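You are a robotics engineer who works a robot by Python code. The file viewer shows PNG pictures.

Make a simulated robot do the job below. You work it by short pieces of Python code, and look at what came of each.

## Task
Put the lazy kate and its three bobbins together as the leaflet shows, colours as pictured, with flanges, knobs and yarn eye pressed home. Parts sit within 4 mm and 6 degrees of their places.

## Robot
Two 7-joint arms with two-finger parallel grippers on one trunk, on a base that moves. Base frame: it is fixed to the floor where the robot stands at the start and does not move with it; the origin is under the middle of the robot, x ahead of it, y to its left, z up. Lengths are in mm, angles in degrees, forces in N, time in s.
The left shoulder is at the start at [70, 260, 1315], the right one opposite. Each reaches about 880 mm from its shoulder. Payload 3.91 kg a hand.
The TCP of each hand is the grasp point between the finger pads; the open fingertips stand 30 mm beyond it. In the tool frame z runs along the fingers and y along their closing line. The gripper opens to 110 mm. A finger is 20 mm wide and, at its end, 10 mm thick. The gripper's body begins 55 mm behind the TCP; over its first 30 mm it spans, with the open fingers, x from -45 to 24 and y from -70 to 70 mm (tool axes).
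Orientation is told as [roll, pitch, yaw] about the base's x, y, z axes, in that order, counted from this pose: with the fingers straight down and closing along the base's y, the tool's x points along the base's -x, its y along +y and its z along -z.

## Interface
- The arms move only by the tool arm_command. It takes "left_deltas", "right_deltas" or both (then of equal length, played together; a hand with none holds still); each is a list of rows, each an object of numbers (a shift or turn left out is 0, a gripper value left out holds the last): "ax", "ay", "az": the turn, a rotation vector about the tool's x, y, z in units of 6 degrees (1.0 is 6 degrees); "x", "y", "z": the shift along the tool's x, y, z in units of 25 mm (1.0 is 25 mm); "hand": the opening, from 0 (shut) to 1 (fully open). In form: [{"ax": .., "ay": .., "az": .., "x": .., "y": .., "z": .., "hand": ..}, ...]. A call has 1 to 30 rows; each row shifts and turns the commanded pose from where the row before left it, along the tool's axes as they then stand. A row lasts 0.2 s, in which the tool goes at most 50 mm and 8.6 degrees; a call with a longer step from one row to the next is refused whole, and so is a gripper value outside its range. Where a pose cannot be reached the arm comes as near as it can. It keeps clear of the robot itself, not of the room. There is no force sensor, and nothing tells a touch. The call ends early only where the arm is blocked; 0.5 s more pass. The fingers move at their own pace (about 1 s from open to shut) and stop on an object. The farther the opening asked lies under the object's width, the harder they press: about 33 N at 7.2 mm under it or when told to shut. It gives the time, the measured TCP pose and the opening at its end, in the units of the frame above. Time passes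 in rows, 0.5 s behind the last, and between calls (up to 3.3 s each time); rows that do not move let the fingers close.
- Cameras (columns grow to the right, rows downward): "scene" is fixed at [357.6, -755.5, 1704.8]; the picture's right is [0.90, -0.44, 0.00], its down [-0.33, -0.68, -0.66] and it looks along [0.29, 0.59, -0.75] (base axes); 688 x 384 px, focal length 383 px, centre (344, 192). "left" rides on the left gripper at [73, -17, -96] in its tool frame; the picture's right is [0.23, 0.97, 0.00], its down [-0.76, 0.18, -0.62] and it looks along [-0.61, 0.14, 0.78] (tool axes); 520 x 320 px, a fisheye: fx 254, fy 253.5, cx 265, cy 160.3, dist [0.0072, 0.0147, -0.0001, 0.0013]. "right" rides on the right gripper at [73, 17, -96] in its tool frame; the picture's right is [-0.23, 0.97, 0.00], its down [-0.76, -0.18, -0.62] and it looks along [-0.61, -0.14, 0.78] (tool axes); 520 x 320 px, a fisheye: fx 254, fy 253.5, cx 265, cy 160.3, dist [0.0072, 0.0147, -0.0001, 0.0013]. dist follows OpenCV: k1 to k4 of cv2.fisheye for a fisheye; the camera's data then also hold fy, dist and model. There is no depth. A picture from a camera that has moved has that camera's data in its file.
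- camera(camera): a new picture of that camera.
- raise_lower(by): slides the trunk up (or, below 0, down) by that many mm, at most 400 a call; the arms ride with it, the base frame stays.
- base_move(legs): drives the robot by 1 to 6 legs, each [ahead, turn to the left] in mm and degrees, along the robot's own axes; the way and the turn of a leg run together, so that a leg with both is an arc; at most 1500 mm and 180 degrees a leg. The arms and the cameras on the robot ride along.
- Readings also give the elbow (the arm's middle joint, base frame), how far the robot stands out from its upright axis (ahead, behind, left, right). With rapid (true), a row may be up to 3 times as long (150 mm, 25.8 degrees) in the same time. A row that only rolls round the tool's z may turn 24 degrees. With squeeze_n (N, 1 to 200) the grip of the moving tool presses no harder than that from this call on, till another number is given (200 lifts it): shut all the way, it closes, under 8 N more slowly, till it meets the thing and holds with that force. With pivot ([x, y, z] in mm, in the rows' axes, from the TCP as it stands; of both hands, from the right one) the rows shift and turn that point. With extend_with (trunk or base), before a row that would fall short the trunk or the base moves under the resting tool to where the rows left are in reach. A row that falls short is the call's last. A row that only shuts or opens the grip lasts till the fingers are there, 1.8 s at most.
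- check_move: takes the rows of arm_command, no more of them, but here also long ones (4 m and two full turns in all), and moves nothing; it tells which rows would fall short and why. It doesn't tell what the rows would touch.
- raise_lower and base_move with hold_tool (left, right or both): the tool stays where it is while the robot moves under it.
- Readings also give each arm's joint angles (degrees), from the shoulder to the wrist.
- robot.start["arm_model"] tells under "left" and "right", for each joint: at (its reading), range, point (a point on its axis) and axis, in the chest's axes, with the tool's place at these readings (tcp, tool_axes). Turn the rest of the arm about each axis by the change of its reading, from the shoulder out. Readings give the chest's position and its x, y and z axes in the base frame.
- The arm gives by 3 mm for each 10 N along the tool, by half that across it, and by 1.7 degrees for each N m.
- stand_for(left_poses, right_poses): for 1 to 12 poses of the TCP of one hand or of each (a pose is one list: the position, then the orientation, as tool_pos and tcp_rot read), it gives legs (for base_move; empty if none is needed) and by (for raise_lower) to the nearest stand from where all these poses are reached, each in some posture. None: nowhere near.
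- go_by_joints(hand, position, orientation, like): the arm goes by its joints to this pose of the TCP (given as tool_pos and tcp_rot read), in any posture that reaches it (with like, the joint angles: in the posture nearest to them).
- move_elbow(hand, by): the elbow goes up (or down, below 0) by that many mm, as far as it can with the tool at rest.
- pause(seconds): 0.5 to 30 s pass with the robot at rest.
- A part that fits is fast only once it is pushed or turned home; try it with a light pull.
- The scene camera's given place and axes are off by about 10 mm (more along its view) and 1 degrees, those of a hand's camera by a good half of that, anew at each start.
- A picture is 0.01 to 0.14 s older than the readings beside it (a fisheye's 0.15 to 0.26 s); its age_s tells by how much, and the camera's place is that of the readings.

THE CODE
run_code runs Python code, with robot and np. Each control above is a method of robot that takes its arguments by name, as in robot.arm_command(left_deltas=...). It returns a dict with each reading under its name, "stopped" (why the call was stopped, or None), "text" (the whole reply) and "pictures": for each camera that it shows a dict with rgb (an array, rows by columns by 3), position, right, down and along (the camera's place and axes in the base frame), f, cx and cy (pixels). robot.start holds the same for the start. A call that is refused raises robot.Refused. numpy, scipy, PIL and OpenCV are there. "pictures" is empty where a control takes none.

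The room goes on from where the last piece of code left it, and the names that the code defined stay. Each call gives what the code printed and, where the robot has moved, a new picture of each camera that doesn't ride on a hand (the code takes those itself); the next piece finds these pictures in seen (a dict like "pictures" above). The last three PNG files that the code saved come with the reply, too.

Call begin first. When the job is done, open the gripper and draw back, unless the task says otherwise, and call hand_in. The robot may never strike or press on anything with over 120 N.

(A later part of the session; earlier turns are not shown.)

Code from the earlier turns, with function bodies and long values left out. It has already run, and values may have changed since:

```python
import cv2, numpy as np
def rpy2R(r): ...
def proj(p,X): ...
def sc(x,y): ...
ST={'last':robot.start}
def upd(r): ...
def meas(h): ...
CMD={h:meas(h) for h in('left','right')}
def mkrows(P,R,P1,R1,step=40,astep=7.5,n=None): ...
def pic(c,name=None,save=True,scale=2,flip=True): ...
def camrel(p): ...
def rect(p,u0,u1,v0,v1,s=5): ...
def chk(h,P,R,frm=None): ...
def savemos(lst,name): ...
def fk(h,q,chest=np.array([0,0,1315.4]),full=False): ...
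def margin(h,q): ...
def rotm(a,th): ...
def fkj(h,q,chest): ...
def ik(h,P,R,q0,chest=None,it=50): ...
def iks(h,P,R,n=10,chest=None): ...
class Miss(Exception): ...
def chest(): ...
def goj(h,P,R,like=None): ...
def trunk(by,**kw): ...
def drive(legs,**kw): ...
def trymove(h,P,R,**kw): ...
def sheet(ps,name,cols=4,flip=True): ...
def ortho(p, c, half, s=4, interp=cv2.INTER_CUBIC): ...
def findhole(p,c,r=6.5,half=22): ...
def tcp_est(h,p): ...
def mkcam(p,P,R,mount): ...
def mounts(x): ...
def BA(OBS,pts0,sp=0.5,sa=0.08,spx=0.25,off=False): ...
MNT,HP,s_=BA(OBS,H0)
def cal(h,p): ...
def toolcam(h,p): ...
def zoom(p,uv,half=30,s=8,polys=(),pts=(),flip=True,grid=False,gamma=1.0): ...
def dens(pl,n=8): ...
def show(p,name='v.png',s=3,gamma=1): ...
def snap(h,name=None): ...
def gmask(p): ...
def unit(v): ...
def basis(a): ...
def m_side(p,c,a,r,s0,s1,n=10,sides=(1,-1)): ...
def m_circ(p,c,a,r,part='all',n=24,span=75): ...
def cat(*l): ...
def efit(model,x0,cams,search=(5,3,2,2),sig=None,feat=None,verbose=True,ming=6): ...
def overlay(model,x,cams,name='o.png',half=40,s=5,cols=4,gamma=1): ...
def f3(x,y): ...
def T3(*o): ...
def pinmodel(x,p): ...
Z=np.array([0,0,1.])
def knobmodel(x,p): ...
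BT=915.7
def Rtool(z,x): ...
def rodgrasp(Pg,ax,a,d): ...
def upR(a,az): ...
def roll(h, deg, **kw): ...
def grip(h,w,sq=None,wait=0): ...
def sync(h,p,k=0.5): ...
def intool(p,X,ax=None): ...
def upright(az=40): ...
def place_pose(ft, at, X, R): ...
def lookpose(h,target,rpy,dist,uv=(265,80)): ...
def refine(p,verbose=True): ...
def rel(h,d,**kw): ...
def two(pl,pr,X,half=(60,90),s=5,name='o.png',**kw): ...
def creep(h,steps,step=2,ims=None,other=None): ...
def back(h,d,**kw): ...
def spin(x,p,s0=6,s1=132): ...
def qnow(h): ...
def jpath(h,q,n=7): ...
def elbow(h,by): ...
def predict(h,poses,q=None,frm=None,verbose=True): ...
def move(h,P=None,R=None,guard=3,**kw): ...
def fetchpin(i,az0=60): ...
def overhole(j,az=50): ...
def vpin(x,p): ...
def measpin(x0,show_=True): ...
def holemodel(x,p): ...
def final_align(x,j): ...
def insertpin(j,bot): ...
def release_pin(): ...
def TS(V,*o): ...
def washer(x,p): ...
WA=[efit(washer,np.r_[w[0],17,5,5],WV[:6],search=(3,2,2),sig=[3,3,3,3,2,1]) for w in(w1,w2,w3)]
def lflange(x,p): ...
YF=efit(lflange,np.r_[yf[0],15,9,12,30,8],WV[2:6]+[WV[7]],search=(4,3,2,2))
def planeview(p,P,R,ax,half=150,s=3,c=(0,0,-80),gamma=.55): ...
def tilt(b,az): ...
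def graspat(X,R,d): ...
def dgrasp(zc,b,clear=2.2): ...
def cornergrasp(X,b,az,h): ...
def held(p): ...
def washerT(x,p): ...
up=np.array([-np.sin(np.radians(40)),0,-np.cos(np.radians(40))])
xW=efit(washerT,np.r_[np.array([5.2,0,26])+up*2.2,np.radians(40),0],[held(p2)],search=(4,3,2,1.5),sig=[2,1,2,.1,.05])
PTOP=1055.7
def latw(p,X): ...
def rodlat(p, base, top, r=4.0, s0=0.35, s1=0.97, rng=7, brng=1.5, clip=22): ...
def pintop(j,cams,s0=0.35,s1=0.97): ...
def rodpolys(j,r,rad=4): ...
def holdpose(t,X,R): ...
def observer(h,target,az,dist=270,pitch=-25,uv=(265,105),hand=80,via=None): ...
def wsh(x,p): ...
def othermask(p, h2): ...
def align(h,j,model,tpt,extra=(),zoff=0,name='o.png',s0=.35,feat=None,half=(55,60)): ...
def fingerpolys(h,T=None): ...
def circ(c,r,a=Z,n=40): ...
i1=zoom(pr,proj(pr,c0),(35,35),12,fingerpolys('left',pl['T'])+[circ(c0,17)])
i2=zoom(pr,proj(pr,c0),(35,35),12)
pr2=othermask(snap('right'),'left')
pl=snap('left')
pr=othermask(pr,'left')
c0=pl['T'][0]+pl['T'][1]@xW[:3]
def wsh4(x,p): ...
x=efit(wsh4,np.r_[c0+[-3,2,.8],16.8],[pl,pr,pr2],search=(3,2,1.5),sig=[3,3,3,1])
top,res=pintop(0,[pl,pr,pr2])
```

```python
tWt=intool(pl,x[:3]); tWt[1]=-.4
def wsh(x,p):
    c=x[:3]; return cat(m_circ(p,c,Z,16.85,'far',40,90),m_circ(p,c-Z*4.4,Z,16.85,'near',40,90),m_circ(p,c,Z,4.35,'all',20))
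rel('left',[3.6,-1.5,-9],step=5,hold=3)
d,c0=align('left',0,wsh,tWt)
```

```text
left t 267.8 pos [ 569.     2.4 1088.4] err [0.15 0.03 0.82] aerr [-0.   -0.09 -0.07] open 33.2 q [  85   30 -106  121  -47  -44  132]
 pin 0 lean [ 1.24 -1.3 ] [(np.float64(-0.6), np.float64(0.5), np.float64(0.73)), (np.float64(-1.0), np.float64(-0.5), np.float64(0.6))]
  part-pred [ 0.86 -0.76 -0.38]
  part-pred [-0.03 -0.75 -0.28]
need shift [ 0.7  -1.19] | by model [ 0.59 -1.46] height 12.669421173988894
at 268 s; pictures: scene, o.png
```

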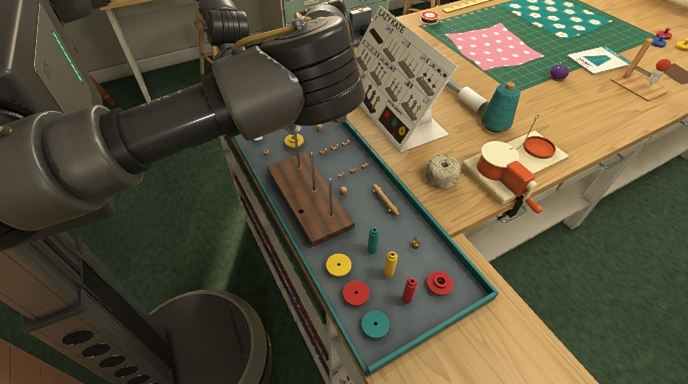

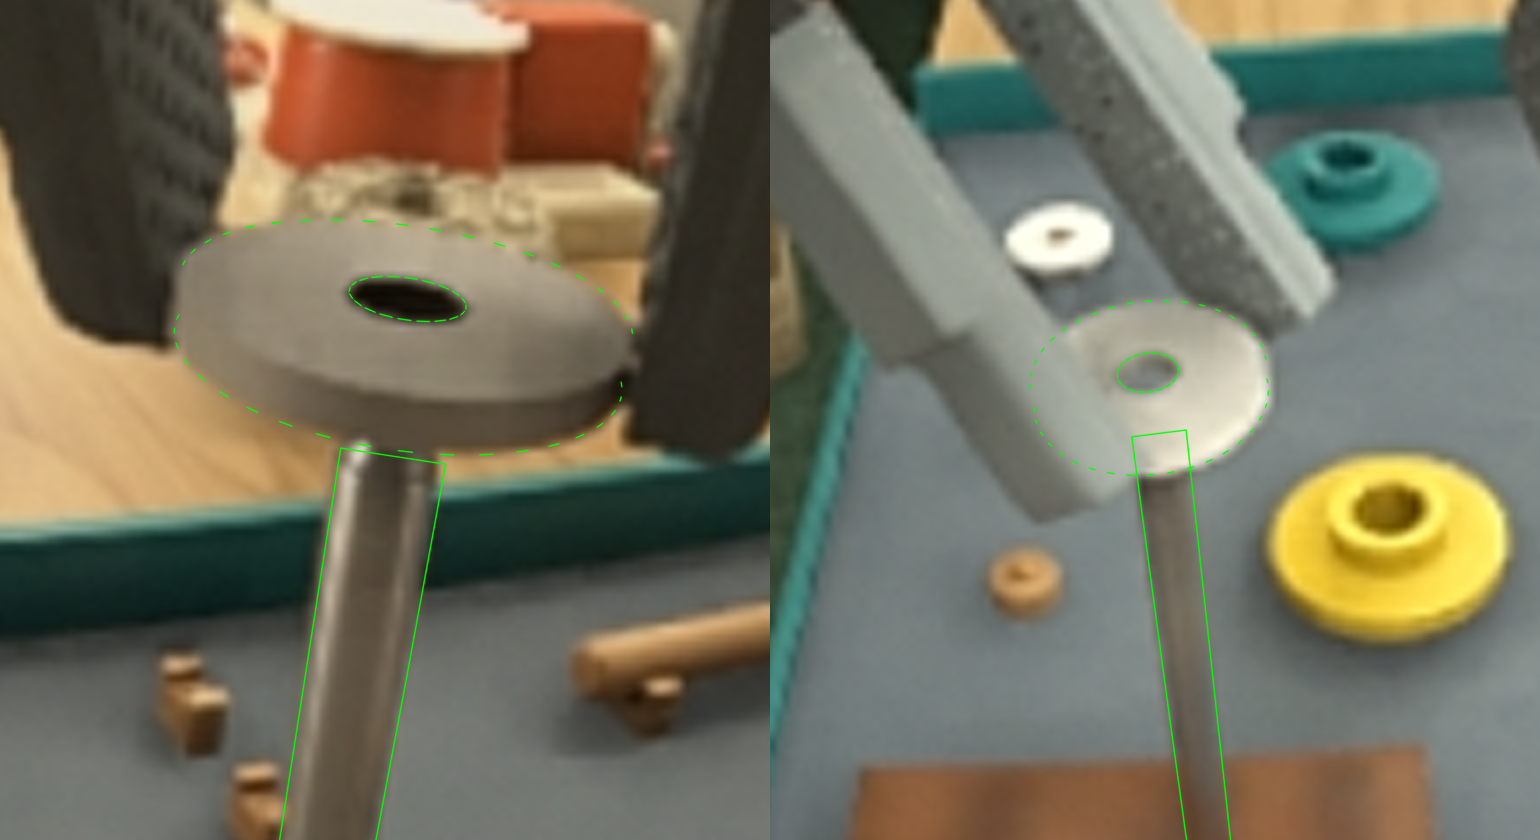

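```python
rel('left',[0.6,-0.8,-5],step=3,hold=2)
ims=[]; creep('left',[3,2.5,3,4],ims=ims,step=1.5)
savemos([[zoom(p,proj(held(p),tWt),(42,36),5) for p in ims]],'o.png')
```

```text
left t 268.7 pos [ 570.3    0.7 1083.8] err [ 0.85 -0.87  1.22] aerr [-0.07 -0.05 -0.14] open 33.2 q [  84   30 -106  120  -46  -44  131]
cmd z 1079.6 err [ 0.72 -0.56 -0.18] aerr [ 0.03 -0.09 -0.09] open 33.2
cmd z 1077.1 err [ 0.68 -0.71  0.03] aerr [ 0.02 -0.04 -0.15] open 33.2
cmd z 1074.1 err [ 1.    0.18 -0.68] aerr [-0.04 -0.01 -0.09] open 33.2
cmd z 1070.1 err [0.31 0.27 0.17] aerr [ 0.01 -0.08 -0.11] open 33.2
at 273 s; pictures: scene, o.png
```

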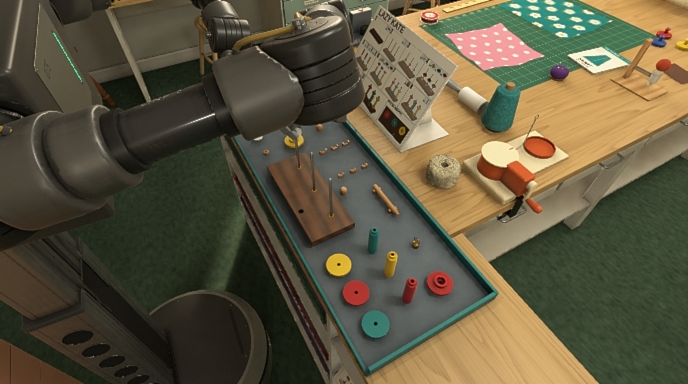

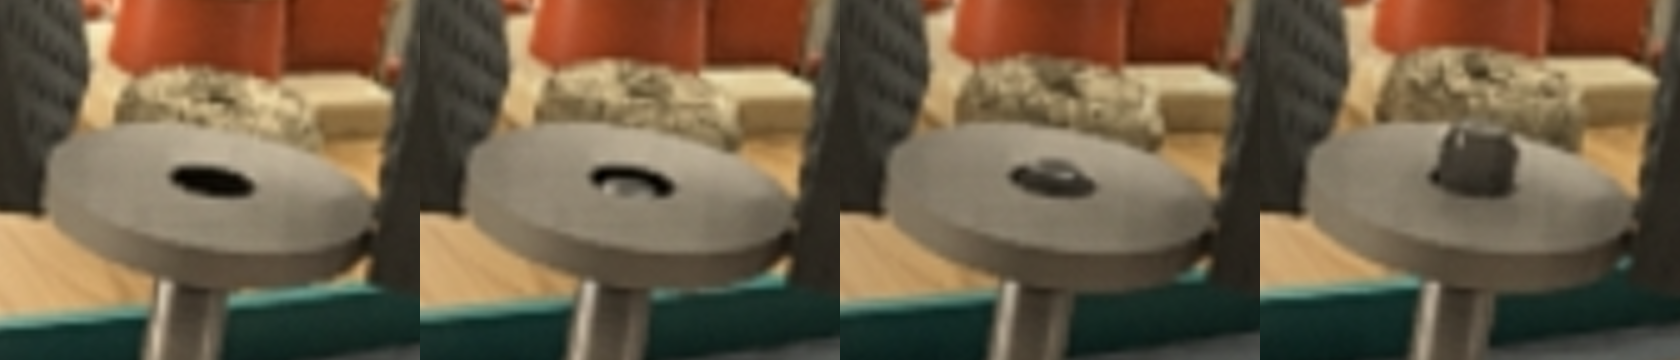

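```python
def slide(h,zt,dxy=(0,0),step=12):
    P=CMD[h][0]; move(h,[P[0]+dxy[0],P[1]+dxy[1],zt],step=step,hold=2)
slide('left',1010,(0,.3)); p=snap('left'); po=snap('right')
slide('left',947.2,(-.2,.3)); p2=snap('left')
grip('left',46,wait=1); p3=snap('left')
sheet([p,po,p2,p3],'sheet.png',2)
```

```text
left t 274.2 pos [ 568.8    1.9 1010.6] err [-0.65  0.03  0.6 ] aerr [-0.07 -0.05 -0.14] open 33.2 q [  74   31 -109  113  -30  -47  112]
left t 275.9 pos [569.8   2.1 946.7] err [ 0.55 -0.07 -0.5 ] aerr [ 0.05 -0.01 -0.17] open 33.2 q [  67   30 -112  105  -16  -46  100]
left opening 46.2 pos [569.8   2.2 947. ] err [ 0.55  0.03 -0.2 ]
at 277 s; pictures: scene, sheet.png
```

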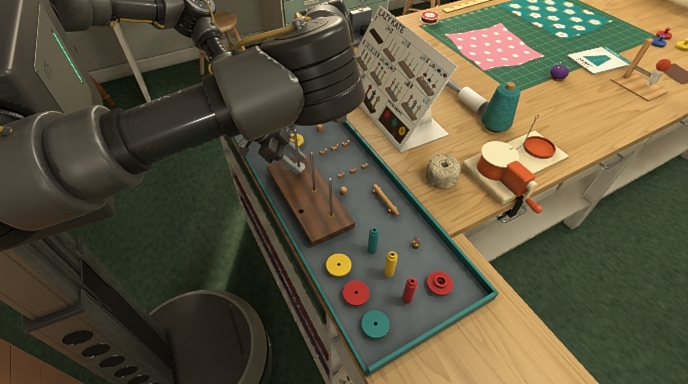

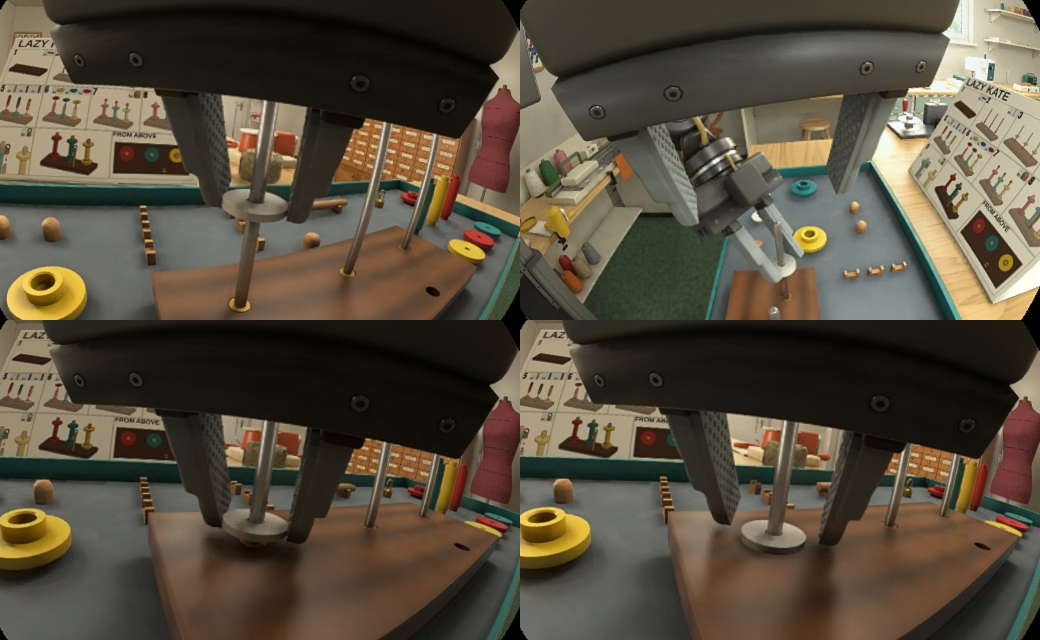

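```python
def fwd(h): v=CMD[h][1][:,2].copy(); v[2]=0; return unit(v)
def rise(h,z=1110,bk=5):
    P=CMD[h][0]; f=fwd(h)
    move(h,P-f*bk+[0,0,15],step=10,verbose=False); move(h,np.r_[(P-f*bk)[:2],z],step=35,verbose=False)
def pickwasher(i):
    wc=np.r_[WA[i][:2]+[.9,-.6],896.3]
    Pg,R,tW=cornergrasp(wc,40,-40,6.6)
    move('left',np.r_[Pg[:2],1090],R,hand=48,verbose=False); move('left',Pg+[0,0,25],hold=2,verbose=False); sync('left',snap('left'),.6)
    move('left',Pg+[0,0,8],step=10,hold=2,verbose=False); sync('left',snap('left'),.4)
    move('left',Pg,step=5,hold=2); p1=snap('left')
    x=efit(wsh,wc+[0,0,2.2],[p1],search=(3,2,2),sig=[1,1,1]); t=intool(p1,x); print('in tool',t)
    assert np.linalg.norm(t-[4.6,-.4,22.6])<2.8
    w=grip('left',0,sq=15,wait=4); assert 31<w<35
    rel('left',[0,0,12],step=4,verbose=False); rel('left',[0,0,25],hold=2,verbose=False)
    p2=snap('left')
    xw=efit(washerT,np.r_[xW[:3],np.radians(40),0],[held(p2)],search=(4,3,2,1.5),sig=[2,1,2,.1,.05]); print('vs first',xw[:3]-xW[:3],np.degrees(xw[3:]))
    overlay(washerT,xw,[held(p2)],'h.png',half=(70,50),s=5)
    return tWt+(xw[:3]-xW[:3])
def hover(h,j,t,R,above,shift=(1.2,-.7)):
    X=np.r_[HP[j][:2]+shift,PTOP+above]; P=holdpose(t,X,R)
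    P0=CMD[h][0]; zt=P[2]+25
    move(h,np.r_[P0[:2],zt],verbose=False); move(h,np.r_[P[:2],zt],R,verbose=False); move(h,P,hold=2,step=15)
rise('left')
t=pickwasher(1)
observer('right',np.r_[HP[1][:2],PTOP+10],108,dist=255)
hover('left',1,t,tilt(40,-33),13)
d,c0=align('left',1,wsh,t)
```

```text
left t 284.7 pos [502.1 204.1 918.6] err [-1.04 -0.21 -0.51] aerr [ 0.07 -0.1  -0.07] open 48.2 q [  55   60 -109  109   -1  -22   68]
fit [511.74 197.13 899.19] n [60] med px 0.17
in tool [ 4.16  0.36 22.11]
left opening 33.1 pos [502.4 204.1 918.6] err [-0.74 -0.21 -0.51] 
fit [ 1.73 -0.12 25.24  0.69  0.03] n [38] med px 0.14
vs first [-1.11  0.19 -0.54] [39.35  1.66]
right t 290.3 pos [ 595.1 -190.  1170.5] err [-2.16  0.75  2.31] aerr [-0.22  0.02 -0.06] open 79.8 q [ 106   23 -115   93  -48   28   59]
left t 294.9 pos [ 577.7  -99.3 1086.9] err [ 1.47 -0.94 -0.69] aerr [-0.08  0.29 -0.09] open 33.1 q [  86   13 -105  110  -54  -44  143]
 pin 1 lean [ 1.36 -1.45] [(np.float64(-0.7), np.float64(-0.5), np.float64(0.74)), (np.float64(-1.1), np.float64(-0.5), np.float64(0.45))]
  part-pred [ 0.82 -0.69 -0.36]
  part-pred [-0.56  0.35 -0.34]
need shift [-0.56  0.7 ] | by model [-1.06  0.66] height 12.119222966032794
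at 295 s; pictures: scene, h.png, o.png
```

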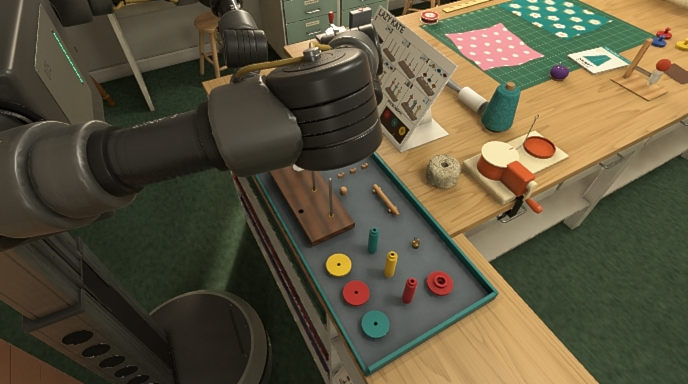

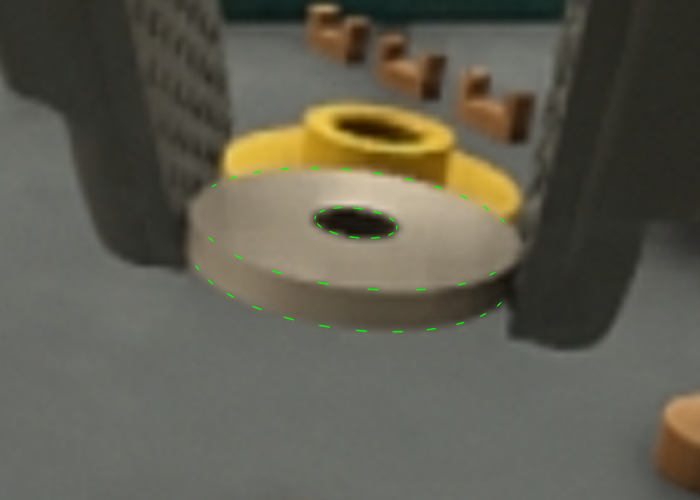

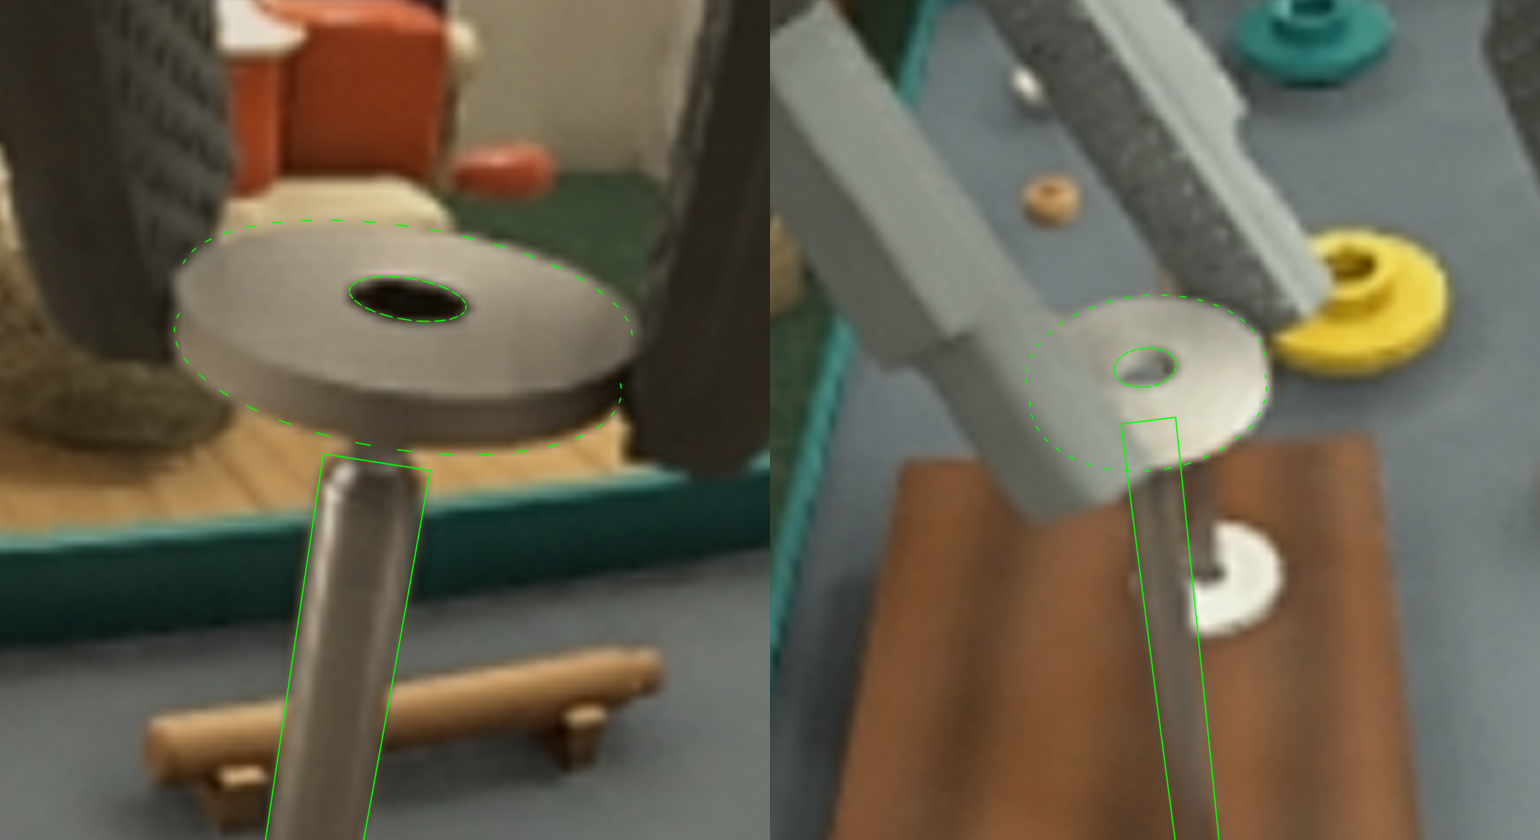

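```python
rel('left',[d[0],d[1],-4.5],step=3,hold=2)
ims=[]; creep('left',[3,2.5,3,4],ims=ims,step=1.5)
savemos([[zoom(p,proj(held(p),t),(42,36),5) for p in ims]],'o.png')
```

```text
left t 295.8 pos [ 575.5  -99.2 1083.7] err [-0.17 -1.53  0.61] aerr [-0.21  0.38 -0.22] open 33.1 q [  85   13 -105  111  -53  -44  143]
cmd z 1080.1 err [-0.12 -0.17 -0.92] aerr [-0.12  0.35 -0.17] open 33.1
cmd z 1077.6 err [1.14 0.06 0.15] aerr [-0.12  0.38 -0.14] open 33.1
cmd z 1074.6 err [ 0.06 -0.74  0.34] aerr [-0.17  0.36 -0.22] open 33.1
cmd z 1070.6 err [-0.02  0.07 -0.31] aerr [-0.19  0.36 -0.16] open 33.1
at 300 s; pictures: scene, o.png
```

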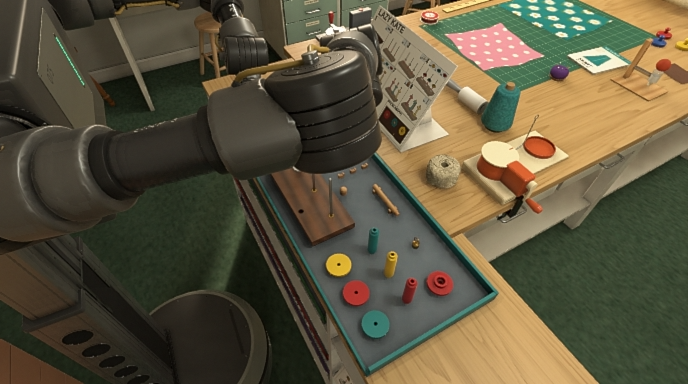

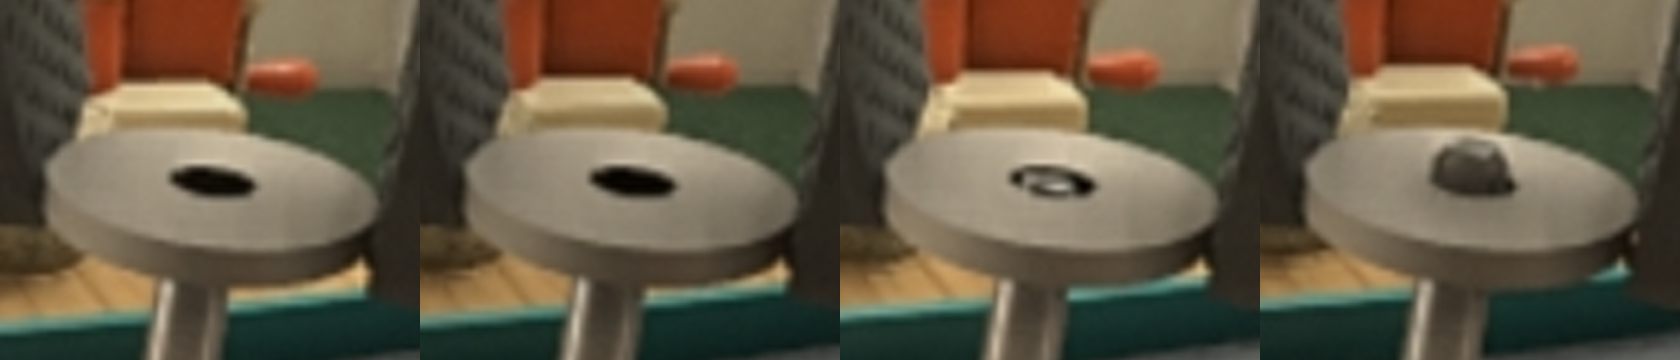

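```python
slide('left',1000,(0,.3)); po=snap('right'); show(po,'a.png',3)
def bodyclear(h,j,T=None,z0=BT,z1=PTOP+1,r=4):
    P,R=T or CMD[h]; X=(np.c_[np.tile(HP[j][:2],(60,1)),np.linspace(z0,z1,60)]-P)@R; sy=-17 if h=='left' else 17
    boxes=[([-24,-57,-100],[25,57,-54]),([-45,-17,-96],[0,17,-54]),([-36,-36,-160],[36,36,-100]),([30,sy-15,-128],[94,sy+15,-96]),([-50,-50,-240],[50,50,-150])]
    return round(min(np.linalg.norm(np.maximum(0,np.maximum(np.array(a)-X,X-np.array(b))),axis=1).min() for a,b in boxes)-r,1)
P,R=CMD['left']
print([[bodyclear('left',j,(np.r_[P[:2],z],R)) for j in range(3)] for z in(1000,947)])
```

```text
left t 301.6 pos [574.5 -98.  999.1] err [-1.17 -0.63 -0.9 ] aerr [-0.24 -0.08 -0.03] open 33.1 q [  76   13 -112  103  -35  -48  126]
[[np.float64(18.4), np.float64(13.3), np.float64(86.4)], [np.float64(18.4), np.float64(6.8), np.float64(86.4)]]
at 302 s; pictures: scene, a.png
```

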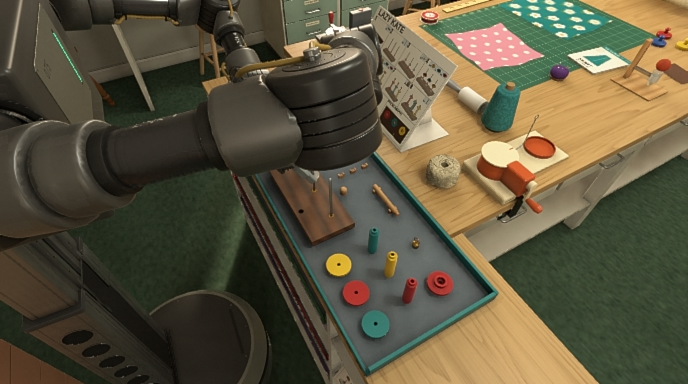

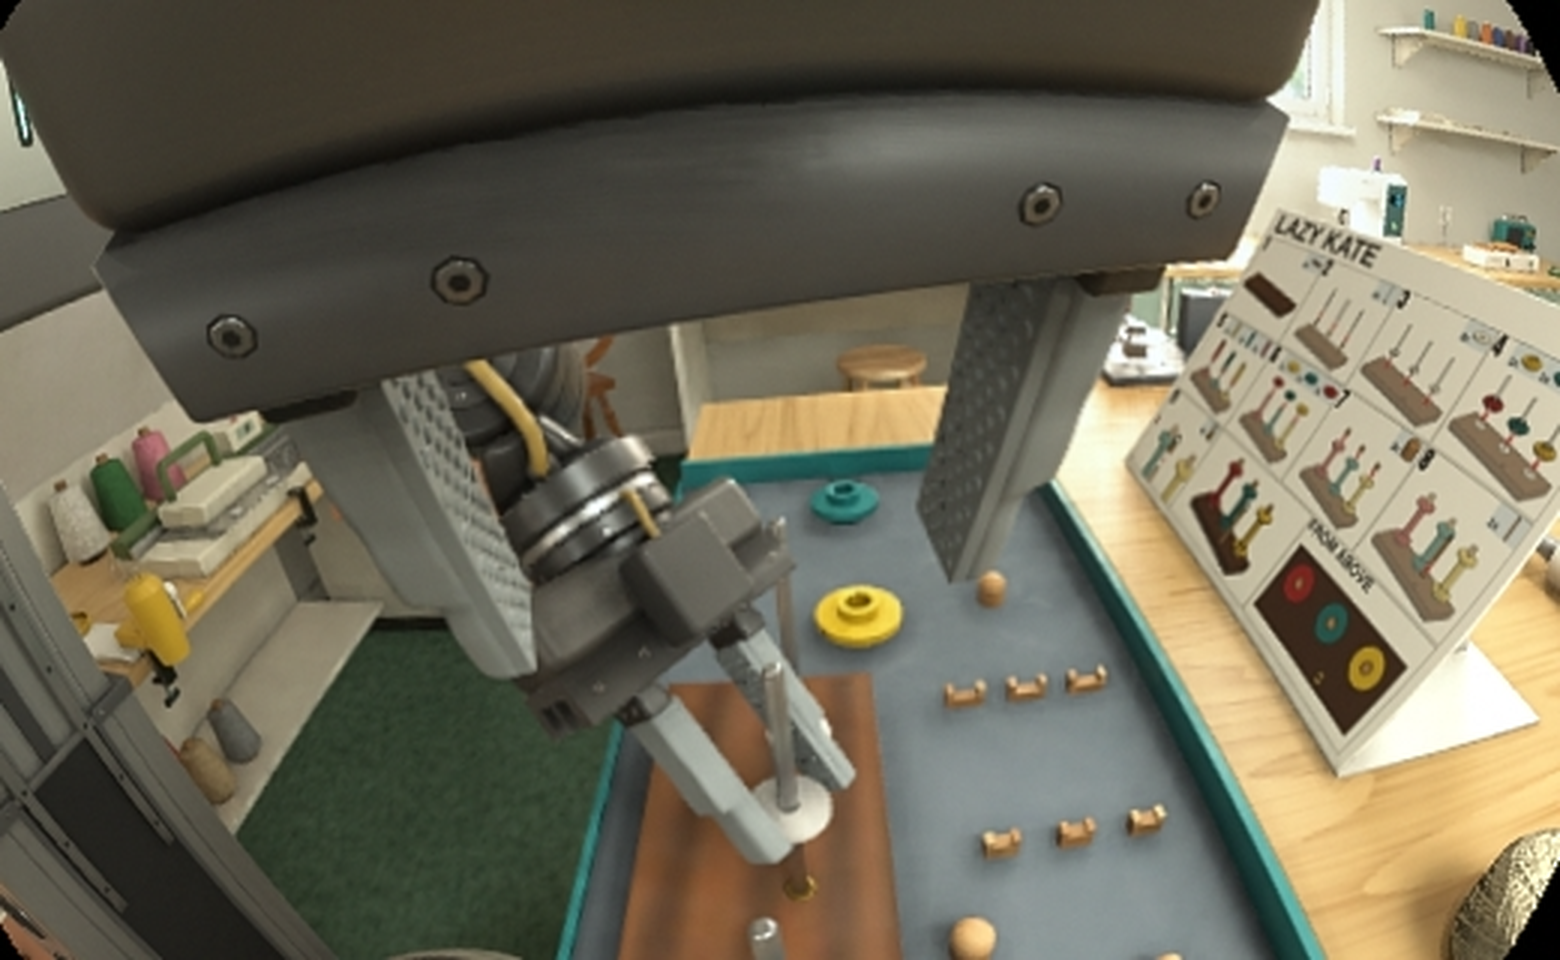

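```python
slide('left',947.2,(0.3,.3)); grip('left',46,wait=1); p3=snap('left'); show(p3,'a.png',2)
rise('left')
t=pickwasher(2)
observer('right',np.r_[HP[2][:2],PTOP+10],112,dist=255)
hover('left',2,t,tilt(40,-33),13)
d,c0=align('left',2,wsh,t)
```

```text
left t 303.1 pos [575.4 -97.6 946.6] err [-0.57 -0.53 -0.6 ] aerr [-0.25  0.04 -0.09] open 33.1 q [  72   12 -117   96  -23  -47  117]
left opening 46.4 pos [575.5 -97.4 947.7] err [-0.47 -0.33  0.5 ] 
left t 312.3 pos [499.4 278.1 918.3] err [ 0.49 -1.07 -0.81] aerr [-0.03  0.01 -0.09] open 48.3 q [  57   68 -112  104    0  -10   66]
fit [507.38 271.65 898.15] n [58] med px 0.2
in tool [ 5.   -0.43 21.78]
left opening 33.1 pos [498.  278.7 918.9] err [-0.91 -0.47 -0.21] 
fit [ 2.2  -0.25 25.49  0.68 -0.04] n [37] med px 0.12
vs first [-0.63  0.06 -0.29] [39.24 -2.13]
right t 317.8 pos [ 608.6 -289.7 1169.9] err [-1.45  0.07  1.71] aerr [0.19 0.07 0.  ] open 79.8 q [ 108   31 -122   90  -50   35   43]
left t 323.5 pos [ 582.2 -197.9 1087.9] err [-1.03  0.62 -0.18] aerr [ 0.16  0.25 -0.1 ] open 33.1 q [  86   -2 -104   96  -56  -40  146]
 pin 2 lean [ 1.63 -0.38] [(np.float64(0.4), np.float64(1.2), np.float64(0.72)), (np.float64(-1.5), np.float64(-0.5), np.float64(0.6))]
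  part-pred [ 0.54 -0.72 -0.39]
  part-pred [-0.09 -1.02  1.46]
need shift [ 0.75 -0.22] | by model [ 0.5  -0.54] height 13.252535143101795
at 324 s; pictures: scene, a.png, h.png, o.png
```

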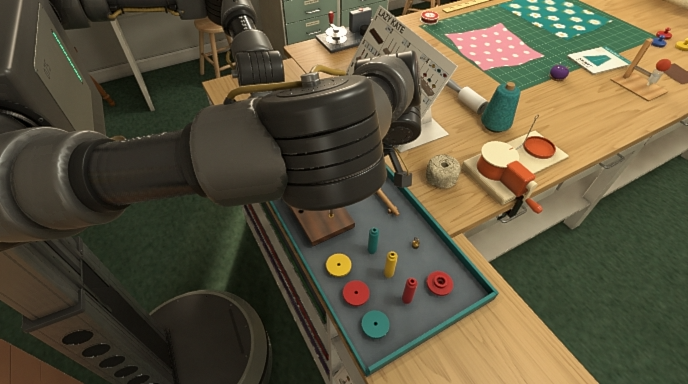

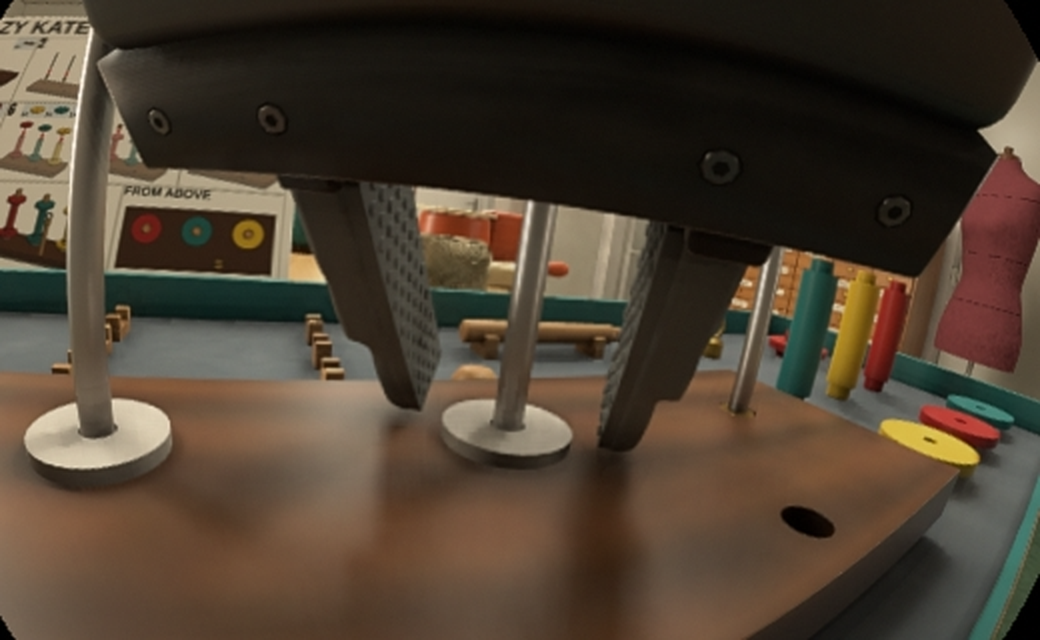

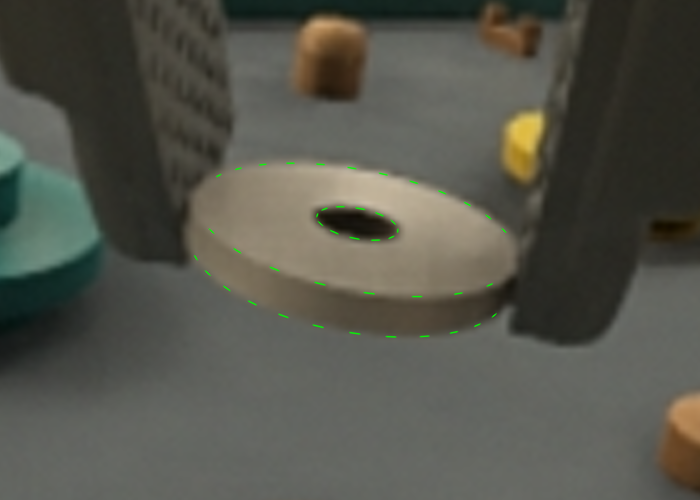

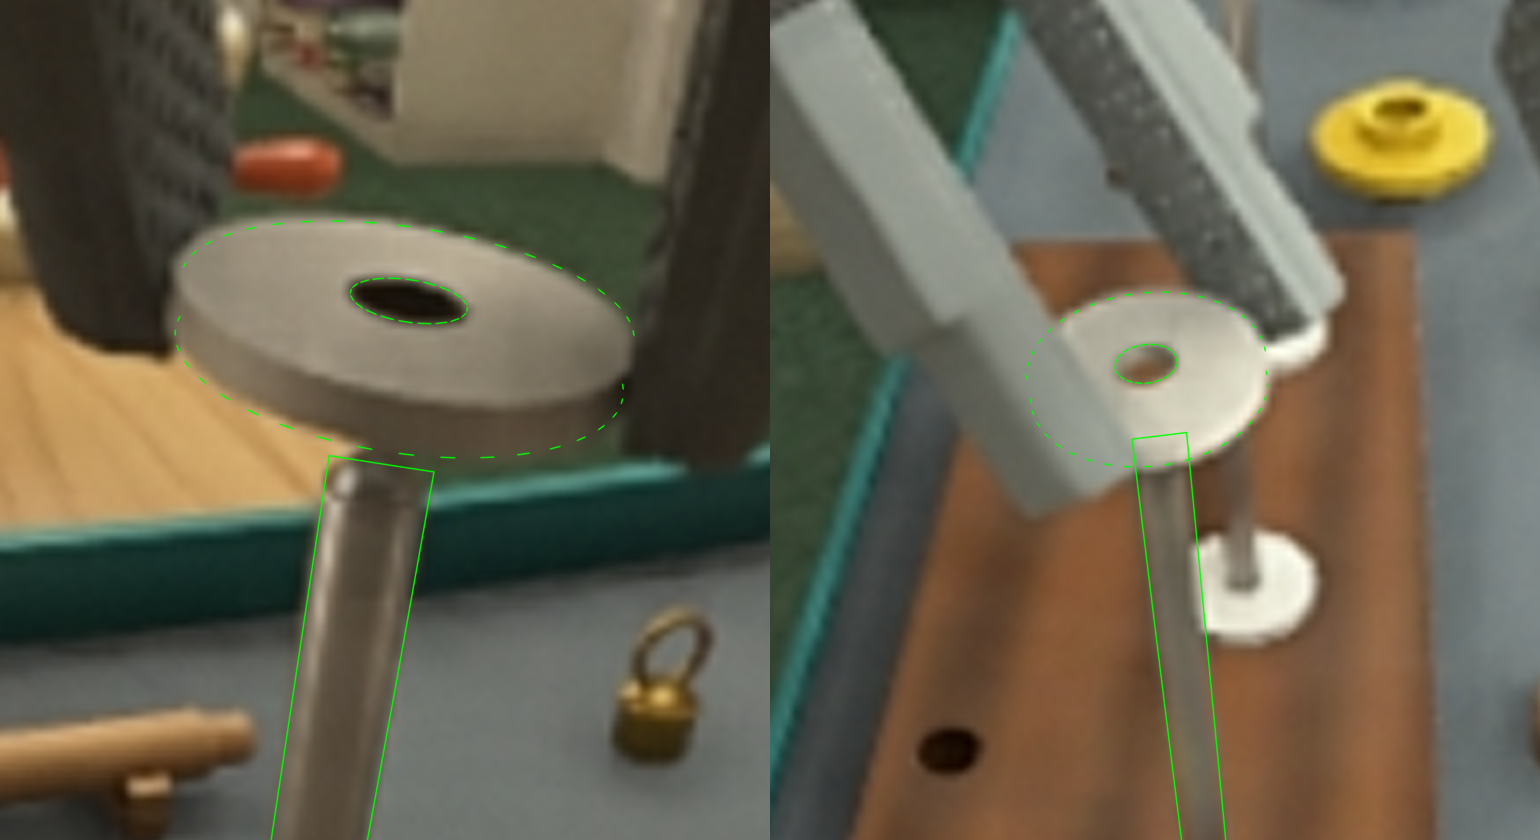

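```python
rel('left',[d[0],d[1],-5.5],step=3,hold=2)
ims=[]; creep('left',[3,2.5,3,4],ims=ims,step=1.5)
savemos([[zoom(p,proj(held(p),t),(42,36),5) for p in ims]],'o.png')
```

```text
left t 324.4 pos [ 582.9 -198.7 1083. ] err [-1.08  0.05  0.42] aerr [ 0.1   0.29 -0.16] open 33.1 q [  85   -2 -104   95  -55  -41  145]
cmd z 1079.6 err [-0.03  0.4   0.72] aerr [ 0.1   0.31 -0.18] open 33.1
cmd z 1077.1 err [-0.07  0.04  0.61] aerr [ 0.11  0.27 -0.19] open 33.1
cmd z 1074.1 err [0.73 0.37 0.12] aerr [ 0.17  0.28 -0.17] open 33.1
cmd z 1070.1 err [0.24 1.26 0.34] aerr [ 0.07  0.26 -0.16] open 33.1
at 328 s; pictures: scene, o.png
```

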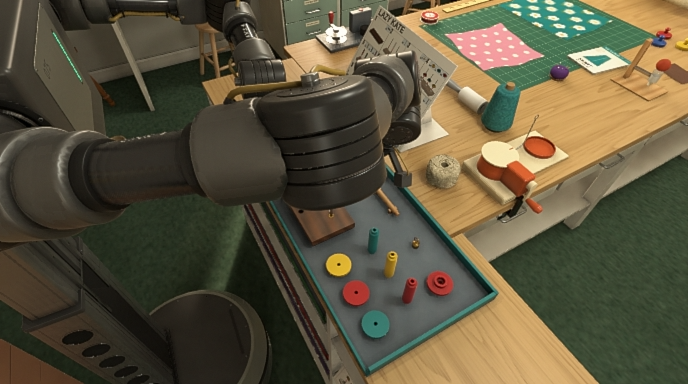

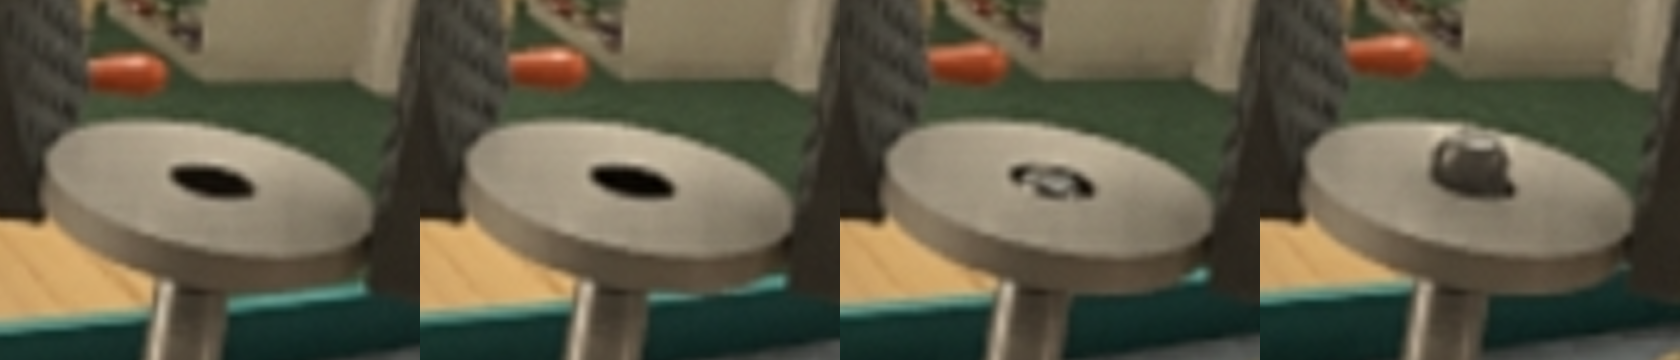

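```python
slide('left',947.2,(-0.5,0)); grip('left',46,wait=1); p3=snap('left'); show(p3,'a.png',2)
rise('left')
def lfl(x,p,a=Z):
    c=x[:3] # hub top
    return cat(m_circ(p,c,a,15.5,'far',20,80),m_circ(p,c,a,9.35,'all',20),m_circ(p,c-a*9.4,a,30,'sides',32,40),m_circ(p,c-a*9.4,a,30,'near',16,45),m_circ(p,c-a*16.6,a,30,'near',24,75),m_side(p,c,a,15.5,-6,-1,3))
def approach_flange(h,F,az):
    fc=np.r_[F[:2],898.3]
    Pg,R,tF=cornergrasp(fc,40,az,8.2)
    move(h,np.r_[Pg[:2],1100],R,hand=76,verbose=False); move(h,Pg+[0,0,35],hold=2,verbose=False); p0=snap(h); sync(h,p0,.6)
    x=efit(lfl,np.r_[F[:2],911.3],[p0],search=(3,2,2),sig=[1.5,1.5,1]); print(x-np.r_[F[:2],911.3])
    move(h,Pg+[0,0,10],step=10,hold=2,verbose=False); sync(h,snap(h),.4)
    move(h,Pg,step=5,hold=2); p1=snap(h)
    x=efit(lfl,np.r_[F[:2],911.3],[p1],search=(3,2,2),sig=[1,1,1]); t=intool(p1,x); print('in tool',t,'plan',tF+up*13)
    overlay(lfl,x,[p1],half=(100,70),s=5); return t
t=approach_flange('left',YF[:2]+[.7,-.4],-40)
```

```text
left t 330.9 pos [ 582.5 -197.9  949. ] err [-0.98  0.85  1.8 ] aerr [-0.11 -0.17 -0.2 ] open 33.1 q [  72   -4 -118   82  -30  -43  127]
left opening 46.0 pos [ 582.5 -198.   948.8] err [-0.98  0.75  1.6 ] 
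fit [610.6  128.26 912.46] n [88] med px 0.2
[-1.94 -0.31  1.16]
left t 340.1 pos [603.4 135.2 918.9] err [-0.24 -0.85 -0.61] aerr [0.13 0.08 0.  ] open 76.1 q [  64   45 -110   95  -10  -20   80]
fit [611.29 127.96 911.3 ] n [88] med px 0.25
in tool [-3.49 -0.65 13.12] plan [-3.63  0.   13.76]
at 340 s; pictures: scene, a.png, o.png
```

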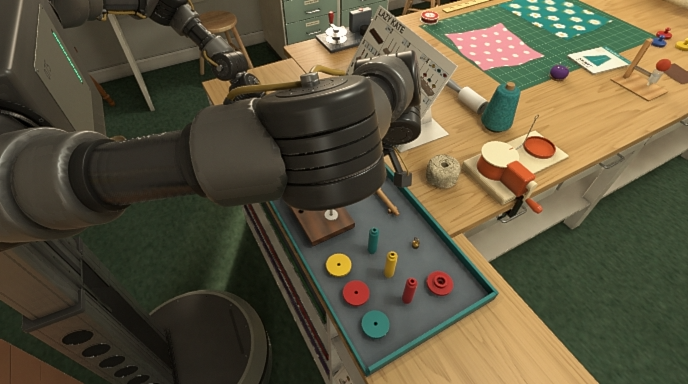

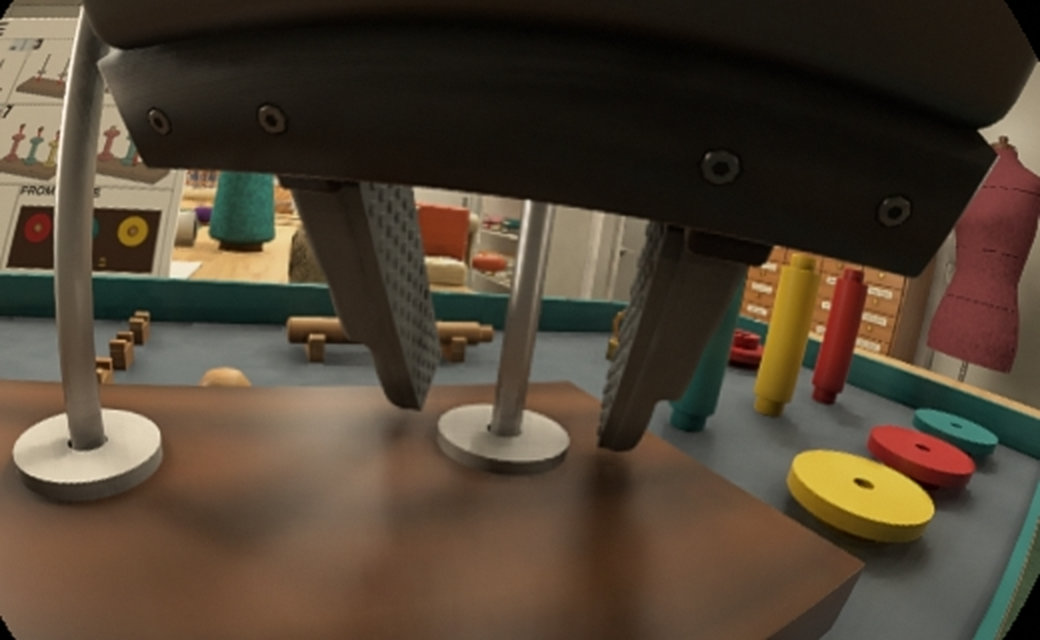

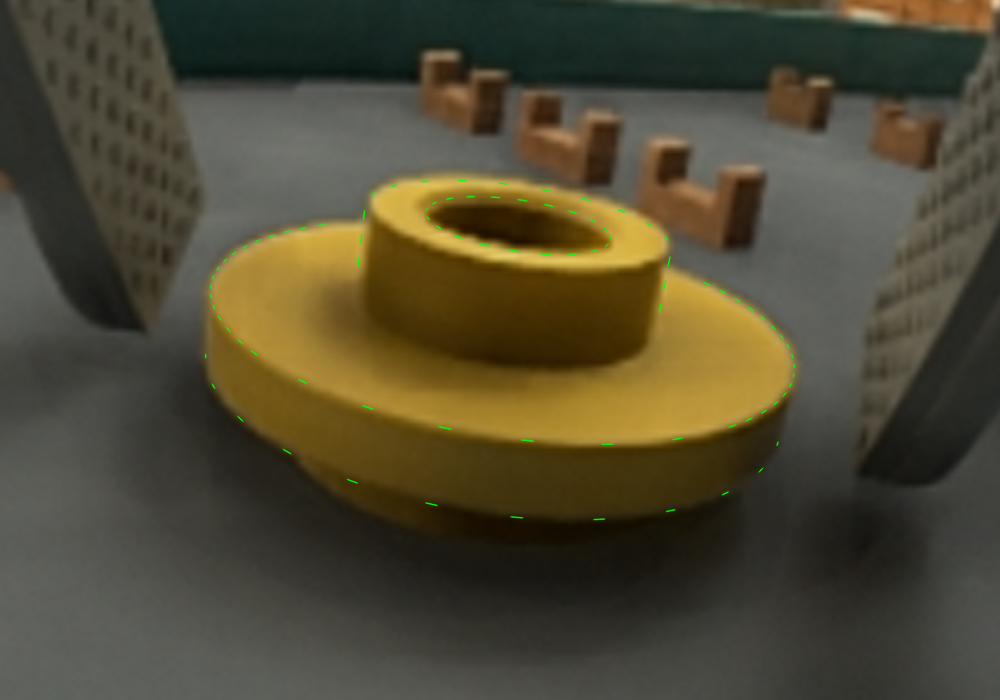

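```python
def lflT(x,p): return lfl(x,p,unit([-np.sin(x[3]),x[4],-np.cos(x[3])]))
def take_flange(h,t):
    w=grip(h,0,sq=25,wait=4); assert 56<w<61
    rel(h,[0,0,12],step=4,verbose=False); rel(h,[0,0,25],hold=2,verbose=False)
    p2=snap(h)
    xf=efit(lflT,np.r_[t[0],0,t[2],np.radians(40),0],[held(p2)],search=(4,3,2,1.5),sig=[1,1,1,.1,.05]); print(np.degrees(xf[3:]))
    overlay(lflT,xf,[held(p2)],'h.png',half=(90,60),s=5); return xf
xf=take_flange('left',t); t=xf[:3]
hover('left',2,t,tilt(40,-33),33,shift=(1.5,-.5))
d,c0=align('left',2,lfl,t,half=(62,62))
```

```text
left opening 58.5 pos [603.2 136.3 918.4] err [-0.44  0.25 -1.11] 
fit [-3.94 -0.41 12.59  0.68 -0.01] n [61] med px 0.42
[39.08 -0.46]
left t 348.7 pos [ 581.8 -198.1 1096.6] err [-1.43 -0.06  0.79] aerr [-0.14  0.21 -0.09] open 58.5 q [  87   -2 -104   97  -57  -40  148]
 pin 2 lean [ 1.2  -2.05] [(np.float64(-1.3), np.float64(-1.0), np.float64(0.63)), (np.float64(-0.7), np.float64(0.2), np.float64(0.63))]
  part-pred [-0.47  0.36  0.01]
  part-pred [-0.55  2.31 -1.98]
need shift [ 0.93 -1.23] | by model [ 0.9  -1.09] height 34.34018470292358
at 349 s; pictures: scene, h.png, o.png
```

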